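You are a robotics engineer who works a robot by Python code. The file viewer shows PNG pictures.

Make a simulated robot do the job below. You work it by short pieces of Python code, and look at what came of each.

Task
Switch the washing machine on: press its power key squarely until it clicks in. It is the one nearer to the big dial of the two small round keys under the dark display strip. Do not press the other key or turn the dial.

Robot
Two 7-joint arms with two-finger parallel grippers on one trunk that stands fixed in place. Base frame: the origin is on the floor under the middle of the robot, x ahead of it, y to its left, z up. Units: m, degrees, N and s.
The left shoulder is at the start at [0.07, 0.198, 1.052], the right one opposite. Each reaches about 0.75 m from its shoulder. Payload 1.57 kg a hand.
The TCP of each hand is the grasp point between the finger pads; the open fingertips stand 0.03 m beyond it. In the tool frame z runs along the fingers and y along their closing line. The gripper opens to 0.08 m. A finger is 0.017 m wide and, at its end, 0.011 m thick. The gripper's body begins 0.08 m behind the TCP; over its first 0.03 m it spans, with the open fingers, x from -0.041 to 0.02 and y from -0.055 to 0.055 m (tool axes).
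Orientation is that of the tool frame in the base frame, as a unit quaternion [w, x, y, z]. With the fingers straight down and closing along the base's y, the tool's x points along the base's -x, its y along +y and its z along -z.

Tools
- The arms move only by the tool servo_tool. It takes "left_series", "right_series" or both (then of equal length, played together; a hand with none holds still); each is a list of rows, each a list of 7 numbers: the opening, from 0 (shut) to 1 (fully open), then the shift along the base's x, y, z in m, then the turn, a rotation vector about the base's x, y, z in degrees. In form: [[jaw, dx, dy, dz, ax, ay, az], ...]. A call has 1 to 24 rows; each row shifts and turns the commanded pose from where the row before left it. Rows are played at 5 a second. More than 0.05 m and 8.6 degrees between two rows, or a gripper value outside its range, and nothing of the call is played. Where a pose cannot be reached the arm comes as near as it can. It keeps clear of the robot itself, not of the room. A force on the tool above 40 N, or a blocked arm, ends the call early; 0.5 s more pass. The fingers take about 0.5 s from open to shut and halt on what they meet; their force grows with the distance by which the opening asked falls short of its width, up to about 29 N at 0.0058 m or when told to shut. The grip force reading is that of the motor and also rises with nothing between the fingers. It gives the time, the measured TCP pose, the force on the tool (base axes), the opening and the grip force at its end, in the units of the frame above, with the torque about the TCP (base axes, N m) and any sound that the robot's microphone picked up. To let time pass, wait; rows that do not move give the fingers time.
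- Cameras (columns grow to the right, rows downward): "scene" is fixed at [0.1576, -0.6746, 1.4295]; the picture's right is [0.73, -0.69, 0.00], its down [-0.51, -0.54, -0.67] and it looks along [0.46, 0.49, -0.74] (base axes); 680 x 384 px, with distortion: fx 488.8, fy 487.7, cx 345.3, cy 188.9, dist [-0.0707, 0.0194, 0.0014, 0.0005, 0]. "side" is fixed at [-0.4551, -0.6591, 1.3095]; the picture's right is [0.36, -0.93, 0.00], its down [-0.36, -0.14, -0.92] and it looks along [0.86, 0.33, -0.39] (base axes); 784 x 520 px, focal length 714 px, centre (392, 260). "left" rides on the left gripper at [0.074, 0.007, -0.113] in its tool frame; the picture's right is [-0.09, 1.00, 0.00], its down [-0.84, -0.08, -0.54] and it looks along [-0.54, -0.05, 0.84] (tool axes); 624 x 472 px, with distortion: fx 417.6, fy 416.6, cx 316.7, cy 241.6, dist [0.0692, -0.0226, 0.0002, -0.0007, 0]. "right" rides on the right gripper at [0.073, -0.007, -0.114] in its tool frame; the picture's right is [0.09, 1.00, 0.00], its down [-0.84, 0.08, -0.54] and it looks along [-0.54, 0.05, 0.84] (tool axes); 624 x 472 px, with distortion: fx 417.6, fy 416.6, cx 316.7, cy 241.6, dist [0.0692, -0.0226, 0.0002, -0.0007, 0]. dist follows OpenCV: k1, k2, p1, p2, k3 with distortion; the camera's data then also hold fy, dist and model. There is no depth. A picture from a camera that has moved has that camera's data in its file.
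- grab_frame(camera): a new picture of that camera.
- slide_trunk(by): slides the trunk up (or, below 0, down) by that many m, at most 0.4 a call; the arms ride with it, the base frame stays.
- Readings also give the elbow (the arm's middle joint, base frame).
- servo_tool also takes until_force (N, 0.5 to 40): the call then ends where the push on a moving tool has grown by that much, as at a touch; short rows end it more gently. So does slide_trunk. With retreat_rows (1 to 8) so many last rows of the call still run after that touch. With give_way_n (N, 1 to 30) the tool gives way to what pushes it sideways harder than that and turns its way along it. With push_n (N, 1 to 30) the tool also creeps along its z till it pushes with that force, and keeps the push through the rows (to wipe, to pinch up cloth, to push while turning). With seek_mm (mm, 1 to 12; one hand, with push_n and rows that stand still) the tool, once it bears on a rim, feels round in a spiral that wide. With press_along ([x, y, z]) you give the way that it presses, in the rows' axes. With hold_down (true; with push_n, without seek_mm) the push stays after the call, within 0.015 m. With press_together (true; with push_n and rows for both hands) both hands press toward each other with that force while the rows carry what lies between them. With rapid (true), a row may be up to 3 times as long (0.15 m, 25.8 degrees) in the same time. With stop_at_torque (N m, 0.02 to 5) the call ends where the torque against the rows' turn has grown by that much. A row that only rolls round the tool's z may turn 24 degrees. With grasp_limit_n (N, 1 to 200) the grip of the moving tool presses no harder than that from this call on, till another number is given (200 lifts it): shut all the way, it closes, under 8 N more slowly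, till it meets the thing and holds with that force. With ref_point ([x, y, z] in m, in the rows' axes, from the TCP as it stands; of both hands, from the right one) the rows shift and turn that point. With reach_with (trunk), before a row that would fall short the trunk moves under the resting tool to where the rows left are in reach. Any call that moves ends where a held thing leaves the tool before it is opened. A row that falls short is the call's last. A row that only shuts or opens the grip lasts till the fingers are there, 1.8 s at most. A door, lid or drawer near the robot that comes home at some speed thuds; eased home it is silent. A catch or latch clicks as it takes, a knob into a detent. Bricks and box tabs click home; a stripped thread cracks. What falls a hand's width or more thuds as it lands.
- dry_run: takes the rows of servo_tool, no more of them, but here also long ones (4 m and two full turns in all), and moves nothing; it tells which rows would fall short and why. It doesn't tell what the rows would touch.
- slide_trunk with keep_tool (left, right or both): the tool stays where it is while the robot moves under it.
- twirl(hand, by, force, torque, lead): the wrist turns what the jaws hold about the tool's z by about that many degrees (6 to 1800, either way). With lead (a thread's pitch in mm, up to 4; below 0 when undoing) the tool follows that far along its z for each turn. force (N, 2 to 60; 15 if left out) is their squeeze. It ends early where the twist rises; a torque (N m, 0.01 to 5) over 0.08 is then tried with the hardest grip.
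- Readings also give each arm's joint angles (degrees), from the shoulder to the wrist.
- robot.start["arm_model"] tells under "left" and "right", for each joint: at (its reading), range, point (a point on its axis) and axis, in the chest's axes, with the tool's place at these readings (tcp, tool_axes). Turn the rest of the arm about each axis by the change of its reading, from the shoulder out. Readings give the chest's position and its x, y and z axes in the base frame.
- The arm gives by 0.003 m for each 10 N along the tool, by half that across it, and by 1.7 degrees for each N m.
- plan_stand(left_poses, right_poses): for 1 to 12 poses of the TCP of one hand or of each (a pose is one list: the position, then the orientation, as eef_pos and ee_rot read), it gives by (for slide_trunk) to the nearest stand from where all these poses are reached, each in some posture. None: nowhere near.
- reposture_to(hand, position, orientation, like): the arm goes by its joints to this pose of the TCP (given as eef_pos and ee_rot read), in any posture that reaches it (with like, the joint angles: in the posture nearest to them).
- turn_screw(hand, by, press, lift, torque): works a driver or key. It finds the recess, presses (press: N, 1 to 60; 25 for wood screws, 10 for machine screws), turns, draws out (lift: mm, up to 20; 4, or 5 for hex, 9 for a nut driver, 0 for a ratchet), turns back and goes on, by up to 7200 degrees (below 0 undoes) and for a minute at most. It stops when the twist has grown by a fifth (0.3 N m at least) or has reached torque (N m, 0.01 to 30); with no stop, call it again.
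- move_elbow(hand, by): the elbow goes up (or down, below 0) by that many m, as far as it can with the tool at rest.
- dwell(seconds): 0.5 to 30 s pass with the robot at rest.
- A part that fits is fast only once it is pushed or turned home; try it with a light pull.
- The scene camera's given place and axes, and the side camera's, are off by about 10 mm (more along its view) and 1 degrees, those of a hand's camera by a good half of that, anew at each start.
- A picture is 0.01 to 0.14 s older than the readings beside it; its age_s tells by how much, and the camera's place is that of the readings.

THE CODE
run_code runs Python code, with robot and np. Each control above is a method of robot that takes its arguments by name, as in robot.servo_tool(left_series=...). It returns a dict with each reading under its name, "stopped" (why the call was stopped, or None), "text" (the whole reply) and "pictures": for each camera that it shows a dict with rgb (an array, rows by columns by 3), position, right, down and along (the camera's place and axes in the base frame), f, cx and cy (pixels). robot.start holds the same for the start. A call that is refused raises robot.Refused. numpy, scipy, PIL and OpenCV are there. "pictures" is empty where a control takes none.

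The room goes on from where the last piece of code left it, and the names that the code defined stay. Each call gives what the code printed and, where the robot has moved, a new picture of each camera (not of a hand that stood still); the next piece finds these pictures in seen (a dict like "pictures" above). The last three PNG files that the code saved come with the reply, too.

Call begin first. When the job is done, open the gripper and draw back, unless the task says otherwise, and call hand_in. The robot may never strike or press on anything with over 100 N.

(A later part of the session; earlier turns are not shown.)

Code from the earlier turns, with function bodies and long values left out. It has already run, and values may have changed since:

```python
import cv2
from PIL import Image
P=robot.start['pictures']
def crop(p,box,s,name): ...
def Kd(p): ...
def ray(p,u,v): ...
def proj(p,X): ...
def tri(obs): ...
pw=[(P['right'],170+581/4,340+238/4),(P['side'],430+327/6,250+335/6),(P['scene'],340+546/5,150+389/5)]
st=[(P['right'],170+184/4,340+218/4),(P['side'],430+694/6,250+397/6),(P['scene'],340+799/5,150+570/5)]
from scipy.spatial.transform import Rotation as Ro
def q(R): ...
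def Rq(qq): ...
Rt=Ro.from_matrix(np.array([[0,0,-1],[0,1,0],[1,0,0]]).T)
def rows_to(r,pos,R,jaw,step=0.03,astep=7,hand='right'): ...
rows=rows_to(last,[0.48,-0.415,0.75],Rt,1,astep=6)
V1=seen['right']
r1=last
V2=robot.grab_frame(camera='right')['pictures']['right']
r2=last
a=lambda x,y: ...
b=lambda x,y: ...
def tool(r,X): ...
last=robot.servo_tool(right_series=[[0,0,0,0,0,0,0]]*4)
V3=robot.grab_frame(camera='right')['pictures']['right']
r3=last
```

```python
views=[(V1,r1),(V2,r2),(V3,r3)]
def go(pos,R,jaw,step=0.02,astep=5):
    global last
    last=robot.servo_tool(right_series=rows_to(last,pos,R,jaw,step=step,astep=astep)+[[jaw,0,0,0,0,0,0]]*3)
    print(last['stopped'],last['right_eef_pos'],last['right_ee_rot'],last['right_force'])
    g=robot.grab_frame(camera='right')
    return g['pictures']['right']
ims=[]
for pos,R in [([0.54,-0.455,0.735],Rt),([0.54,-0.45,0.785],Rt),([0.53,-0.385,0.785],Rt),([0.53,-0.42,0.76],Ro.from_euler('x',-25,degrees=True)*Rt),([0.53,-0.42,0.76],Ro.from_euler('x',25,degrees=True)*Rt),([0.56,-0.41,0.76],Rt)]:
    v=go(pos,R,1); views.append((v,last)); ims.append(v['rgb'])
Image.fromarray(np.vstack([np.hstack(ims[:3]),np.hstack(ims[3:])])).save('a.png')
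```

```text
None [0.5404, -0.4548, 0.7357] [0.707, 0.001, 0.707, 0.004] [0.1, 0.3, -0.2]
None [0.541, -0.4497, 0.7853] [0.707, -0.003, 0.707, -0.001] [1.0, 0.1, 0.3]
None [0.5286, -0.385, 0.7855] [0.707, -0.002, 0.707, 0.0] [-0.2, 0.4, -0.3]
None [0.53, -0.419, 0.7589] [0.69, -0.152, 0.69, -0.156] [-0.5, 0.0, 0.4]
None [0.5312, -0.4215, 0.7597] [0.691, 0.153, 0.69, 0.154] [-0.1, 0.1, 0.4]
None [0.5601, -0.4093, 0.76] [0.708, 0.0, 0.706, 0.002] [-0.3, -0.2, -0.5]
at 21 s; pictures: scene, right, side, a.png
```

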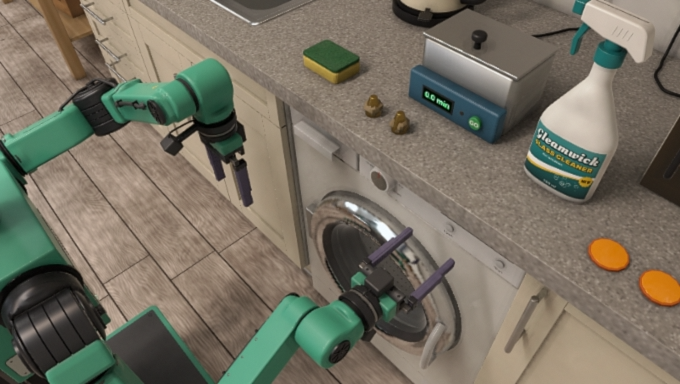

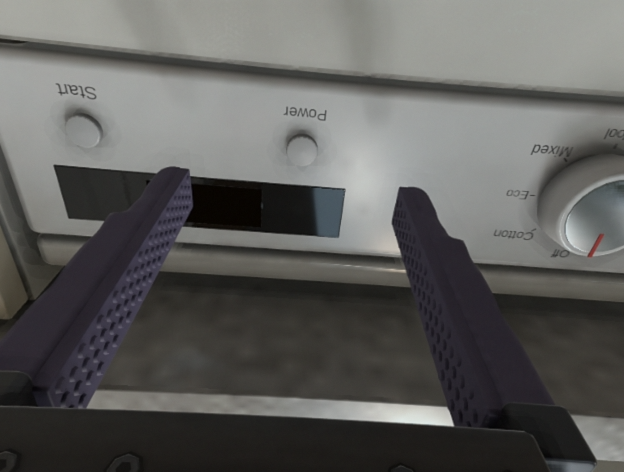

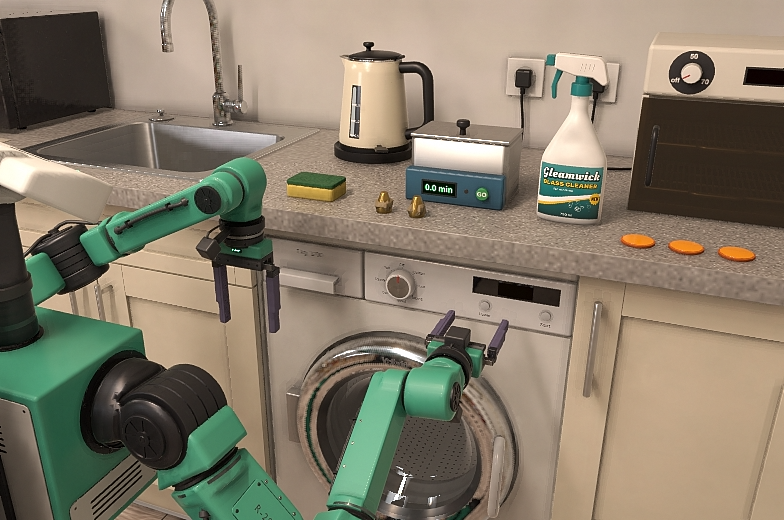

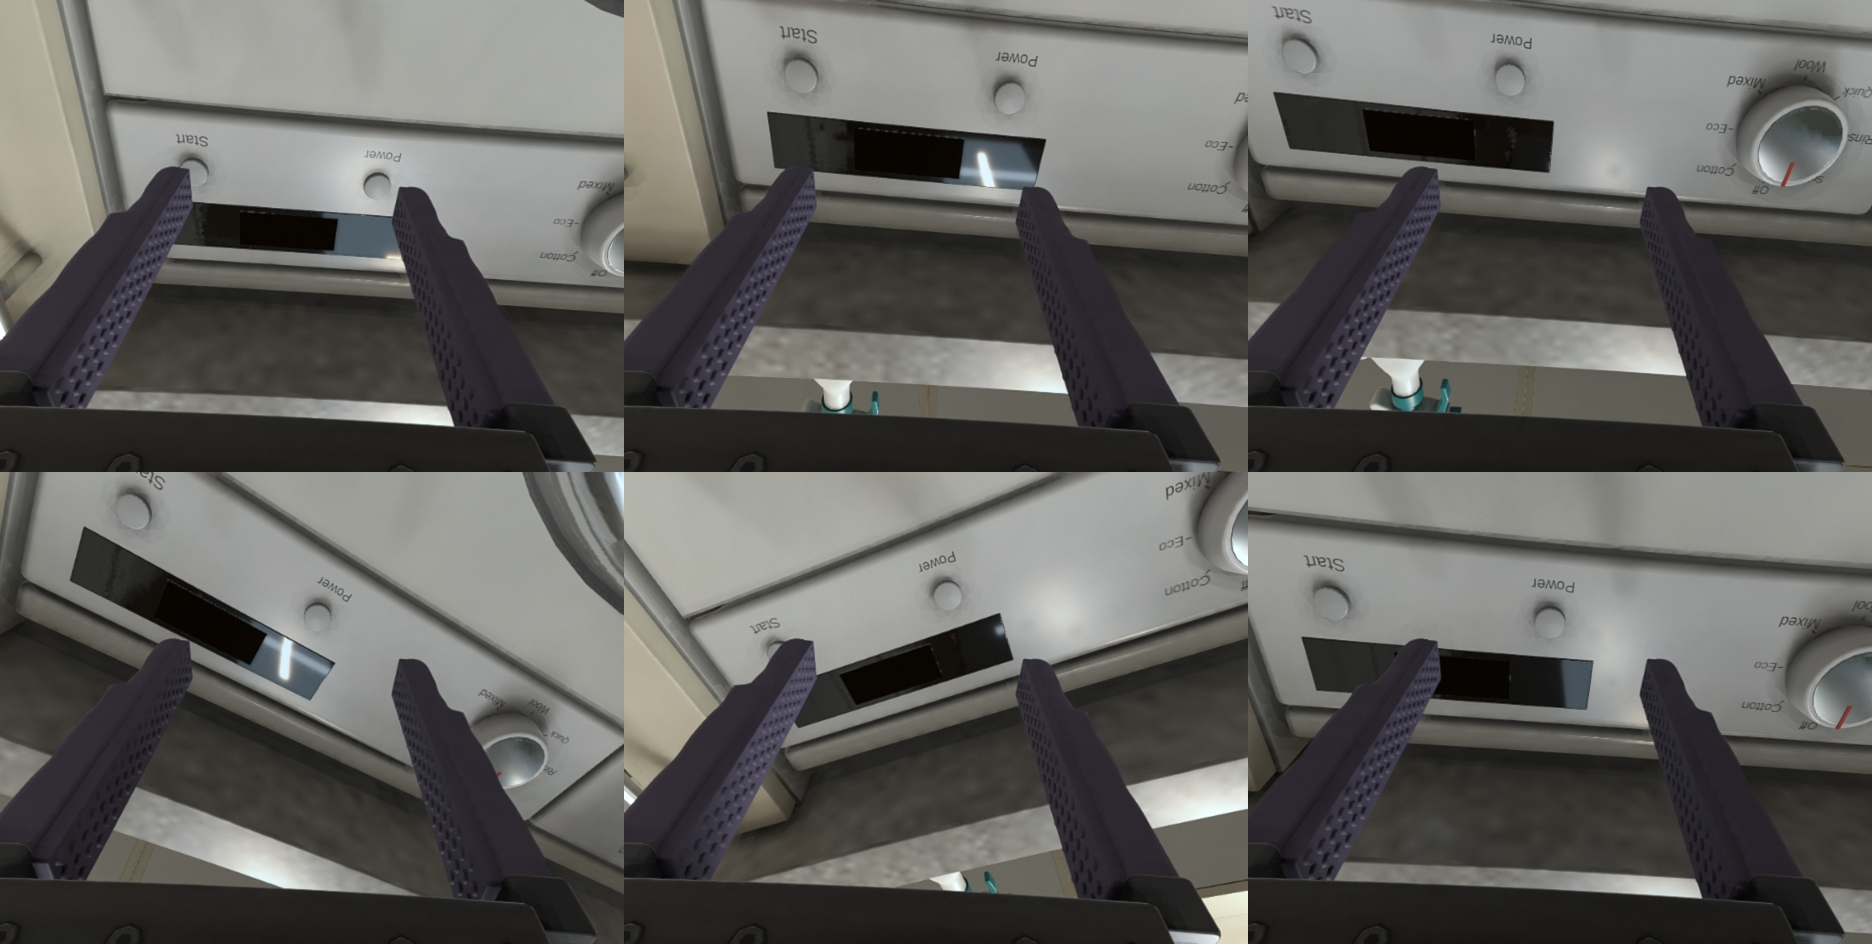

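```python
from scipy.optimize import least_squares
names=['pw','st','c1','c2','c3','c4']
ob={0:dict(pw=a(813,256)[1:],st=a(179,197)[1:],c1=a(82,297)[1:],c2=a(941,375)[1:],c3=a(919,532)[1:],c4=a(109,463)[1:]),
    1:dict(pw=b(881,329)[1:],st=b(248,273)[1:],c1=b(160,366)[1:],c2=b(1005,436)[1:],c3=b(983,575)[1:],c4=b(198,517)[1:])}
raw={3:dict(pw=(377,187)),
4:dict(pw=(1010,98),st=(800,76),c1=(767,112),c2=(1046,139)),
5:dict(pw=(1510,80),st=(1299,57),c1=(1273,92),c2=(1554,121),c3=(1550,172),c4=(1290,148)),
6:dict(pw=(317,619),st=(133,512),c1=(84,527),c2=(335,662),c3=(313,700),c4=(70,580)),
7:dict(pw=(947,597),c2=(1001,613),c3=(1013,659)),
8:dict(pw=(1550,623),st=(1331,604),c1=(1301,637),c2=(1593,660),c3=(1588,709),c4=(1316,690))}
for k,d in raw.items():
    ob[k]={n:(u%624-0.5,v%472-0.5) for n,(u,v) in d.items()}
views.append((P['right'],robot.start)); ob[9]=dict(pw=(pw[0][1]-.5,pw[0][2]-.5),st=(st[0][1]-.5,st[0][2]-.5))
fing=[((1,-1),(187.75,168.75)),((-1,-1),(192,206.5)),((1,1),(399.5,186.75)),((-1,1),(391.75,222))]
K,D=Kd(V2)
def camT(v,r):
    Rtool=Rq(r['right_ee_rot']).as_matrix()
    Rc=np.array([v['right'],v['down'],v['along']]).T
    return Rtool.T@Rc,Rtool.T@(v['position']-np.array(r['right_eef_pos']))
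cs=[camT(*x) for x in views]
Rm=Ro.from_matrix([c[0] for c in cs]).mean(); tm=np.mean([c[1] for c in cs],0); print(tm,np.std([c[1] for c in cs],0))
def pj(c): return cv2.projectPoints(np.array(c,float).reshape(1,3),np.zeros(3),np.zeros(3),K,D)[0][0,0]
X0=np.array([[.6375,-.411,.7607],[.6375,-.514,.7607],[.64,-.534,.78],[.64,-.388,.78],[.64,-.388,.81],[.64,-.534,.81]])
nv=len(views)
def res(x,usef=True):
    dt=x[:3];dr=x[3:6];X=x[6:24].reshape(6,3);hw=x[24];pn=x[25:].reshape(nv,6)
    Rc=Ro.from_rotvec(dr)*Rm; tc=tm+dt
    out=list(dt/0.006)+list(dr/0.01)+[(hw-0.0083)/0.0005]
    for k,d in ob.items():
        v,r=views[k]
        Rw=Ro.from_matrix(np.array([v['right'],v['down'],v['along']]).T)*Rm.inv(); pw_=v['position']-Rw.apply(tm)
        Rw=Ro.from_rotvec(pn[k,3:])*Rw; pw_=pw_+pn[k,:3]
        for n,uv in d.items():
            c=Rc.inv().apply(Rw.inv().apply(X[names.index(n)]-pw_)-tc)
            out+=list((pj(c)-uv)/0.7)
    out+=list(pn[:,:3].ravel()/0.0007)+list(pn[:,3:].ravel()/0.002)
    if usef:
        for (sx,sy),uv in fing:
            out+=list((pj(Rc.inv().apply(np.array([sx*hw,sy*0.04,0.03])-tc))-uv)/1.0)
    return np.array(out)
x0=np.r_[np.zeros(6),X0.ravel(),0.0083,np.zeros(nv*6)]
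for uf in (False,True):
    s=least_squares(res,x0,args=(uf,),x_scale=0.001)
    C=np.linalg.inv(s.jac.T@s.jac)
    print(uf,s.cost,len(s.fun),'dt',s.x[:3].round(4),'dr',np.degrees(s.x[3:6]).round(2),s.x[24]); print(s.x[6:24].reshape(6,3).round(4)); print(np.sqrt(np.diag(C))[6:9])
sol=s.x
```

```text
[ 0.07296259 -0.00708374 -0.11542105] [0.00064072 0.00067155 0.00092209]
False 15.781131332119092 147 dt [ 0.0036  0.0084 -0.0037] dr [-0.37 -0.32  0.07] 0.0083
[[ 0.6419 -0.4072  0.7615]
 [ 0.642  -0.5121  0.7614]
 [ 0.6442 -0.5313  0.7812]
 [ 0.6469 -0.3823  0.7824]
 [ 0.6411 -0.3826  0.8105]
 [ 0.645  -0.5318  0.8125]]
[0.0018175  0.00129439 0.00121646]
True 17.86191332674864 155 dt [ 0.0031  0.008  -0.0011] dr [-0.35 -0.56  0.02] 0.00805289847958816
[[ 0.6423 -0.4078  0.7622]
 [ 0.6424 -0.5118  0.7622]
 [ 0.6445 -0.5309  0.7819]
 [ 0.6473 -0.3831  0.783 ]
 [ 0.6414 -0.3834  0.8109]
 [ 0.6452 -0.5313  0.8129]]
[0.0013655  0.00048971 0.00078095]
at 21 s; pictures: none, as the robot has not moved
```

```python
last=robot.servo_tool(right_series=[[0,0,0,0,0,0,0]]*4)
V4=go([0.600,-0.4078,0.762],Rt,0,step=0.008); r4=last
print(last['text'])
Rc=Ro.from_rotvec(sol[3:6])*Rm; tc=tm+sol[:3]
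def pt(X): return pj(Rc.inv().apply(np.array(X)-tc))
im=cv2.resize(V4['rgb'][110:270,210:400],None,fx=6,fy=6,interpolation=cv2.INTER_CUBIC)
for t in np.linspace(0,2*np.pi,24):
    u=(pt([0.0075*np.cos(t),0.0075*np.sin(t),0.042])-[210,110]+0.5)*6
    cv2.circle(im,(int(u[0]),int(u[1])),2,(255,0,0),-1)
Image.fromarray(im).save('a.png')
```

```text
None [0.5986, -0.4079, 0.7616] [0.707, 0.0, 0.707, -0.004] [-0.8, 0.2, -0.4]
time: 24.4
left_eef_pos: [0.4208, -0.0737, 0.7922]
left_ee_rot: [0.0, 0.001, 1.0, 0.001]
left_force: [-0.4, 0.3, -0.1]
left_mean force: [-0.15, 0.17, -0.16]
left_wrist_torque: [0.02, -0.02, -0.01]
left_width: 0.0799
left_grip_force: 0.1
left_joint angles: [94.4, 1.3, -64.7, 86.3, 93.1, -115.6, 86.7]
left_elbow: [0.32, 0.1795, 0.8833]
right_eef_pos: [0.5986, -0.4079, 0.7616]
right_ee_rot: [0.707, 0.0, 0.707, -0.004]
right_force: [-0.8, 0.2, -0.4]
right_mean force: [0.48, 0.09, 0.23]
right_wrist_torque: [0.01, -0.04, 0.02]
right_width: 0.0004
right_grip_force: 22.8
right_joint angles: [6.5, 35.0, 9.3, 107.5, 30.0, -26.0, 6.2]
right_elbow: [0.1222, -0.3428, 0.6506]
right joints allow a turn about the tool's z of: [320.0, -310.0]
trunk travel left (down, up): [-0.425, 0.515]
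chest position: [0.0019, -0.0015, 0.8489]
chest axes: [[1.0, 0.0, -0.0026], [0.0, 1.0, 0.0014], [0.0026, -0.0014, 1.0]]
at 24 s; pictures: scene, right, side, a.png
```

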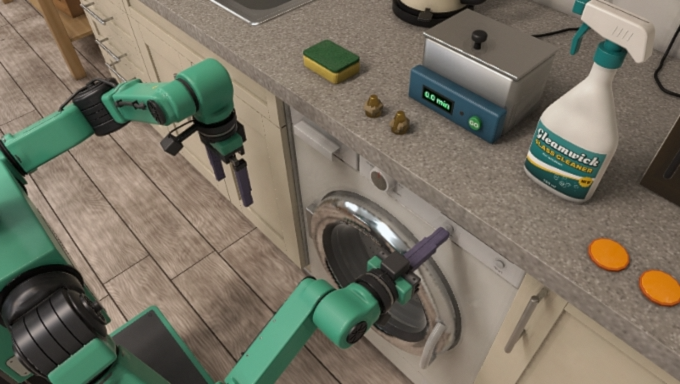

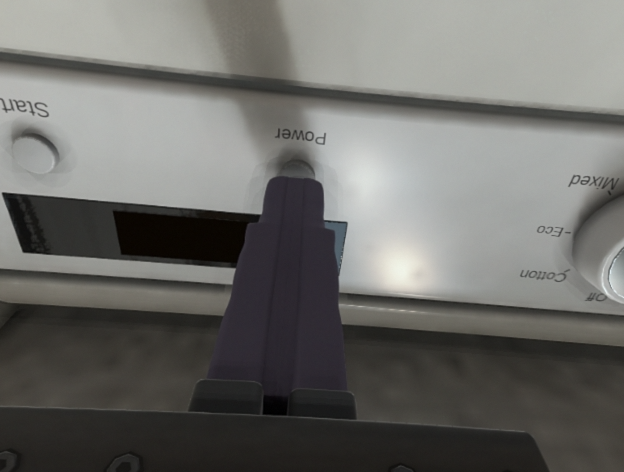

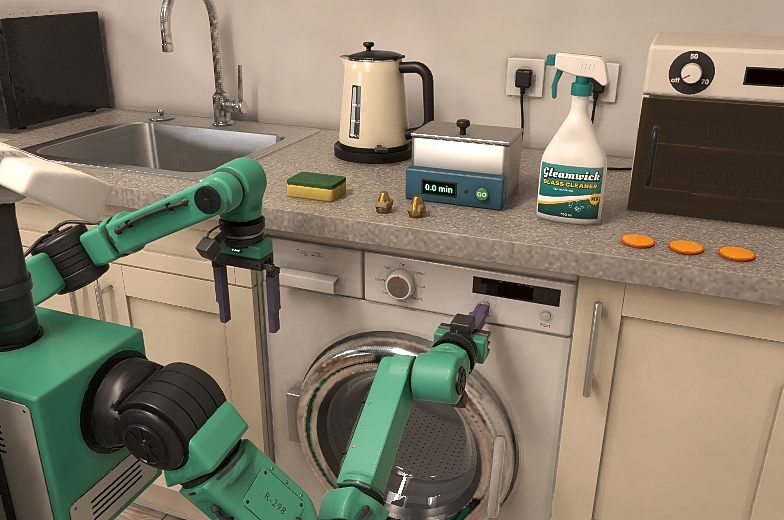

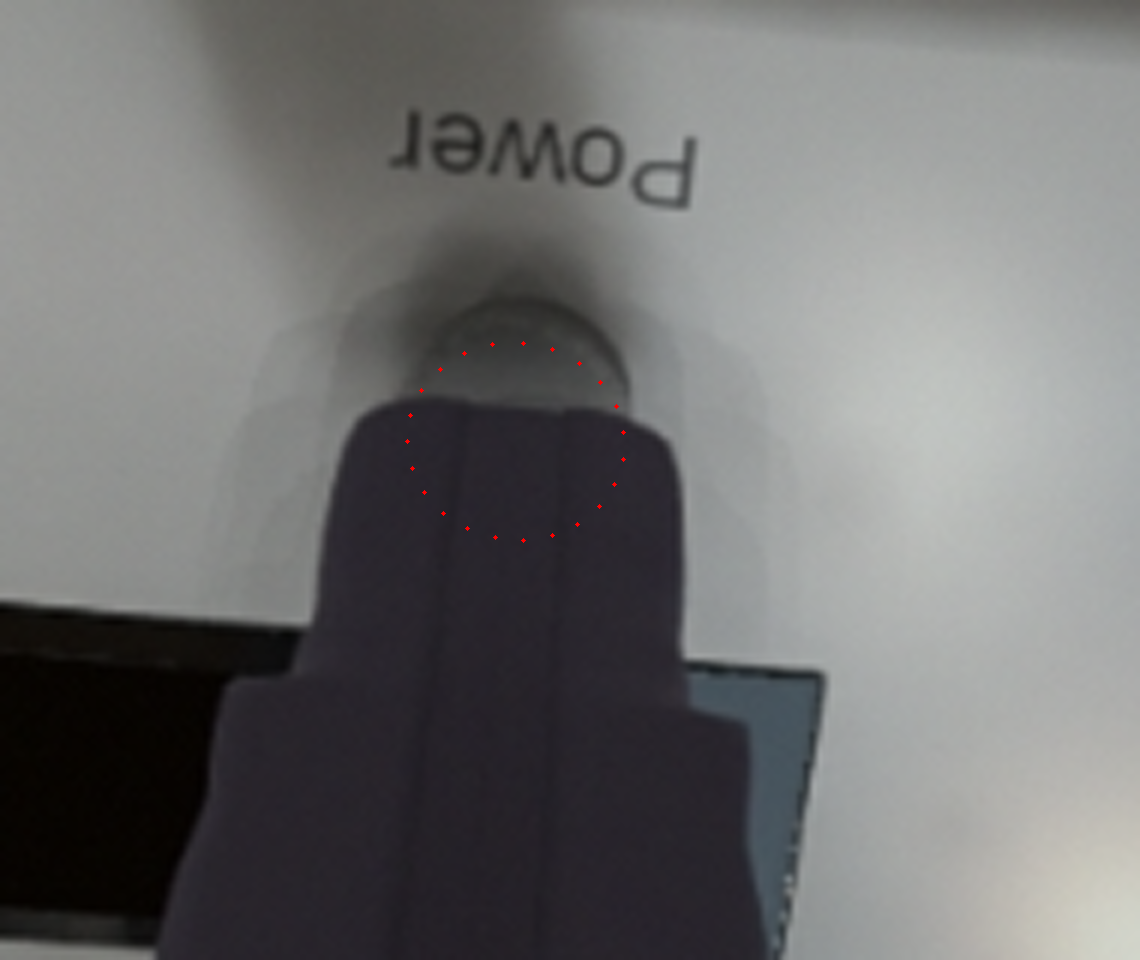

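```python
last=robot.servo_tool(right_series=[[0,0.003,0,-0.0007,0,0,0],[0,0.003,0,0,0,0,0]]+[[0,0.0008,0,0,0,0,0]]*14,until_force=2.0)
print(last['text'])
```

```text
time: 27.5
left_eef_pos: [0.4206, -0.0737, 0.7923]
left_ee_rot: [0.0, 0.001, 1.0, 0.001]
left_force: [-0.1, -0.2, -0.5]
left_wrist_torque: [0.02, 0.05, 0.02]
left_width: 0.0799
left_grip_force: 0.0
left_joint angles: [94.4, 1.3, -64.8, 86.2, 93.1, -115.6, 86.6]
left_elbow: [0.3182, 0.18, 0.8827]
right_eef_pos: [0.6104, -0.408, 0.7614]
right_ee_rot: [0.708, 0.0, 0.707, -0.003]
right_force: [-2.1, 0.7, -0.2]
right_wrist_torque: [-0.04, 0.0, 0.02]
right_width: 0.0004
right_grip_force: 22.8
right_joint angles: [9.9, 35.0, 7.1, 104.0, 30.1, -25.3, 5.6]
right_elbow: [0.1318, -0.3439, 0.6552]
right joints allow a turn about the tool's z of: [310.0, -310.0]
trunk travel left (down, up): [-0.423, 0.517]
chest position: [0.0016, -0.0014, 0.8489]
chest axes: [[1.0, 0.0, -0.0022], [0.0, 1.0, 0.0013], [0.0022, -0.0013, 1.0]]
heard: click
stopped in row 13 (right hand): the force on the tool changed by as much as was asked; the commanded pose now lies on the row's line, as far along as the tool got
at 28 s; pictures: scene, right, side
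```

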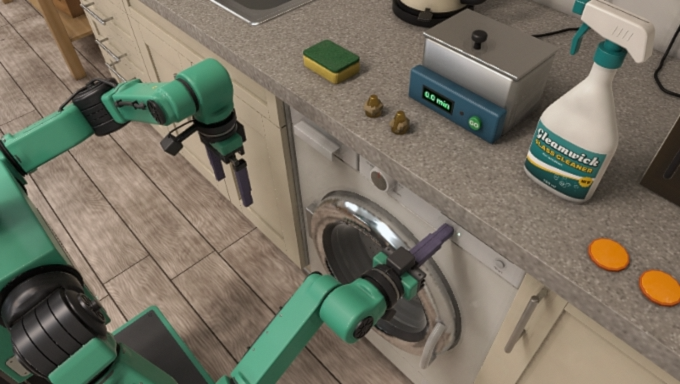

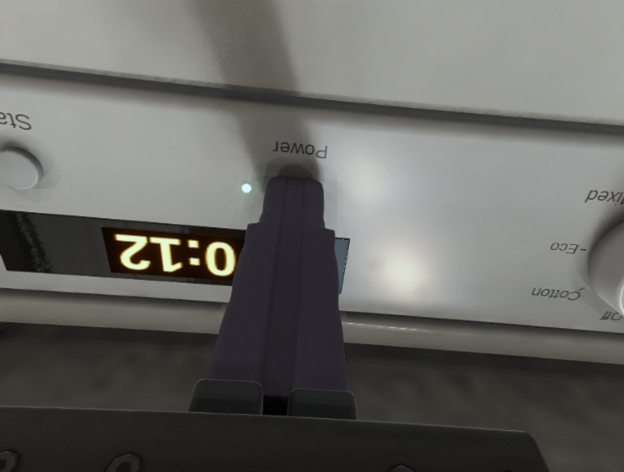

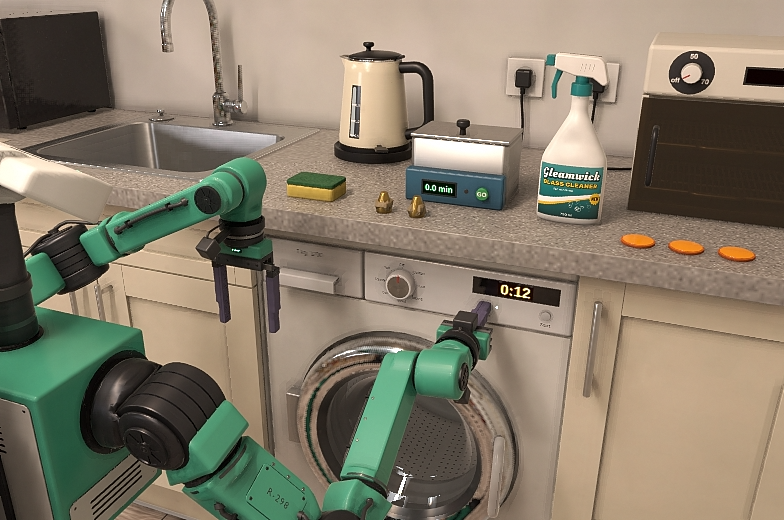

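```python
last=robot.servo_tool(right_series=[[0,-0.004,0,0,0,0,0]]*3+[[0,-0.015,0,0,0,0,0]]*3); print(last['text'])
last=robot.servo_tool(right_series=[[1,-0.02,0,0,0,0,0]]*4); print(last['stopped'],last['right_eef_pos'],last['right_width'],[l for l in last['text'].splitlines() if 'heard' in l])
last=robot.dwell(seconds=4); print([l for l in last['text'].splitlines() if 'heard' in l])
V5=robot.grab_frame(camera='right')['pictures']['right']
Image.fromarray(np.vstack([V1['rgb'][30:240],V5['rgb'][10:220]])[::-1,::-1]).resize((1248,840),Image.LANCZOS).save('a.png')
```

```text
time: 29.1
left_eef_pos: [0.4206, -0.0737, 0.7923]
left_ee_rot: [0.0, 0.001, 1.0, 0.001]
left_force: [0.1, 0.0, 0.4]
left_wrist_torque: [0.06, 0.0, 0.0]
left_width: 0.0799
left_grip_force: 0.2
left_joint angles: [94.4, 1.3, -64.8, 86.2, 93.1, -115.6, 86.6]
left_elbow: [0.3182, 0.18, 0.8827]
right_eef_pos: [0.5532, -0.4056, 0.7609]
right_ee_rot: [0.707, -0.001, 0.707, -0.004]
right_force: [0.5, 0.5, -0.7]
right_wrist_torque: [0.02, -0.02, 0.02]
right_width: 0.0004
right_grip_force: 22.9
right_joint angles: [-5.4, 34.5, 16.6, 118.0, 30.5, -26.7, 7.5]
right_elbow: [0.0752, -0.3469, 0.6448]
right joints allow a turn about the tool's z of: [220.0, -360.0]
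trunk travel left (down, up): [-0.423, 0.517]
chest position: [0.0015, -0.0014, 0.8489]
chest axes: [[1.0, 0.0001, -0.0021], [-0.0001, 1.0, 0.0013], [0.0021, -0.0013, 1.0]]
None [0.4759, -0.409, 0.7613] 0.0799 []
[]
at 34 s; pictures: scene, right, side, a.png
```

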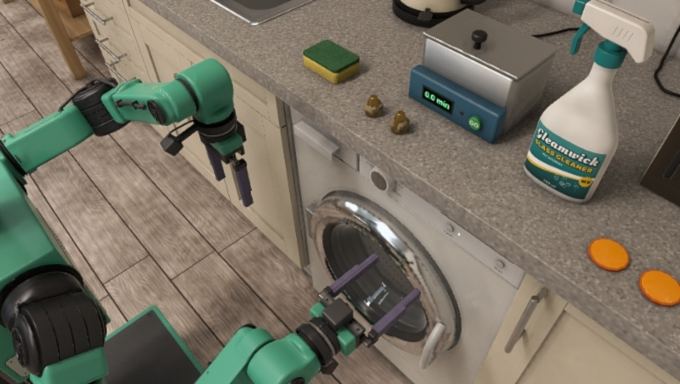

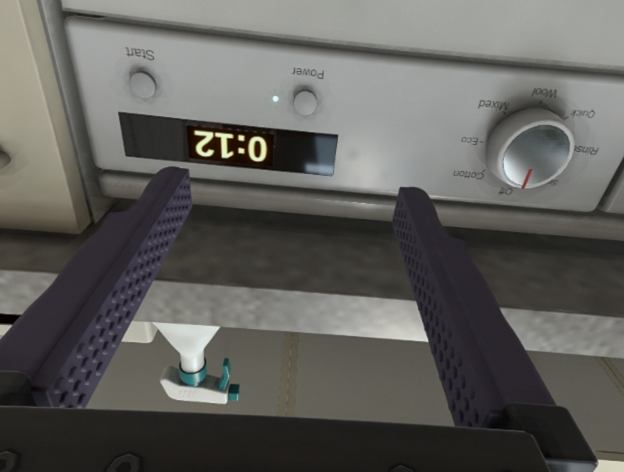

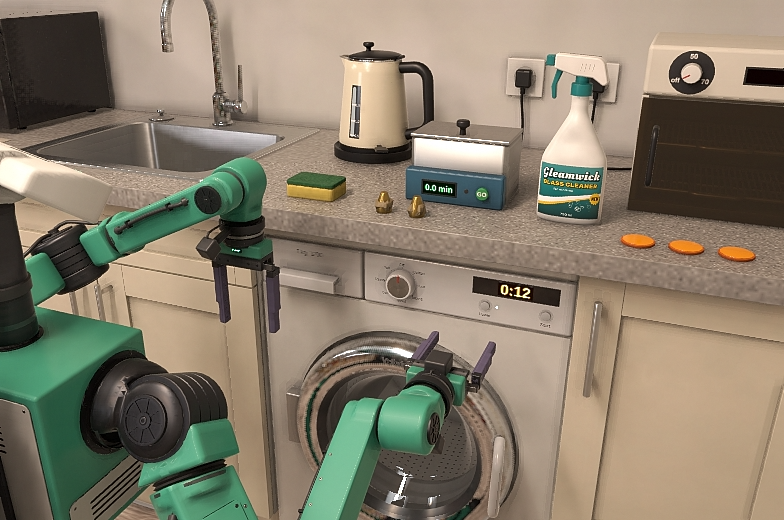

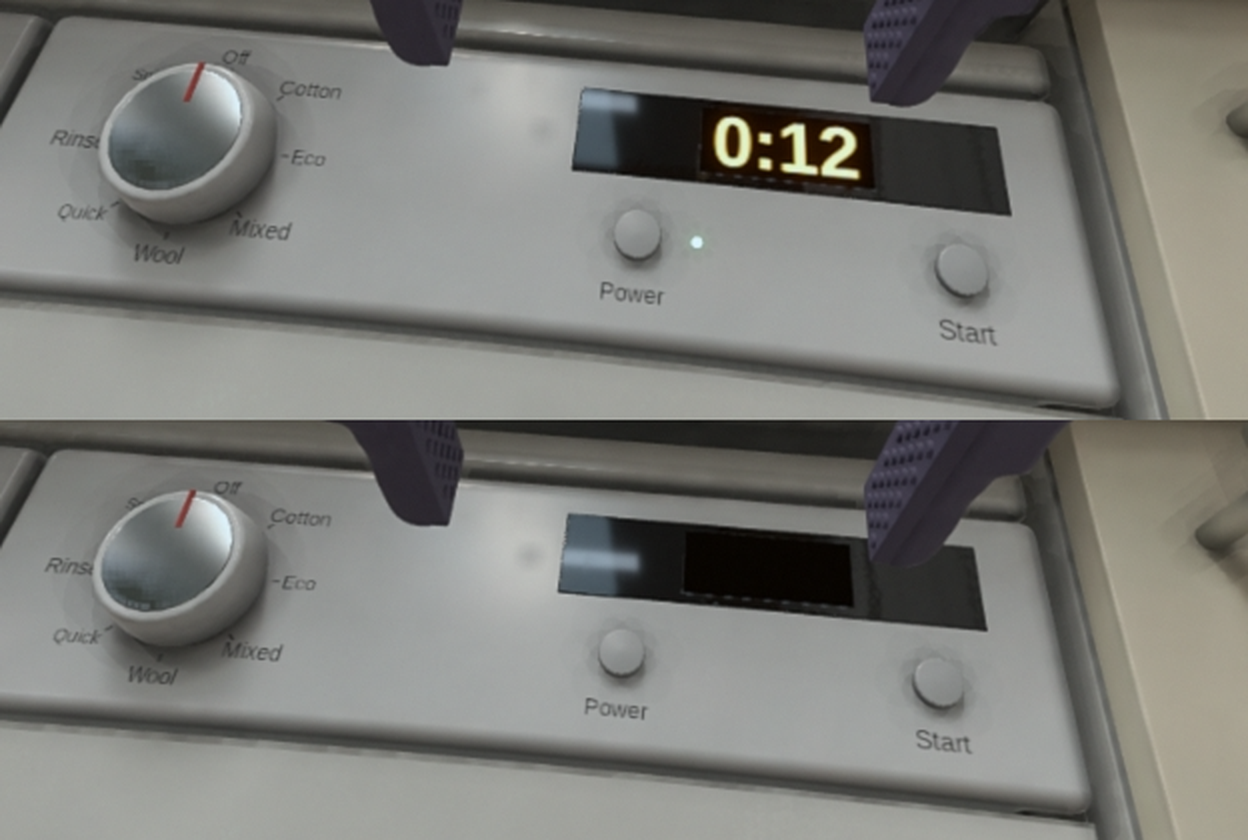

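Request:
hand_in()

```text
Handed in.
```

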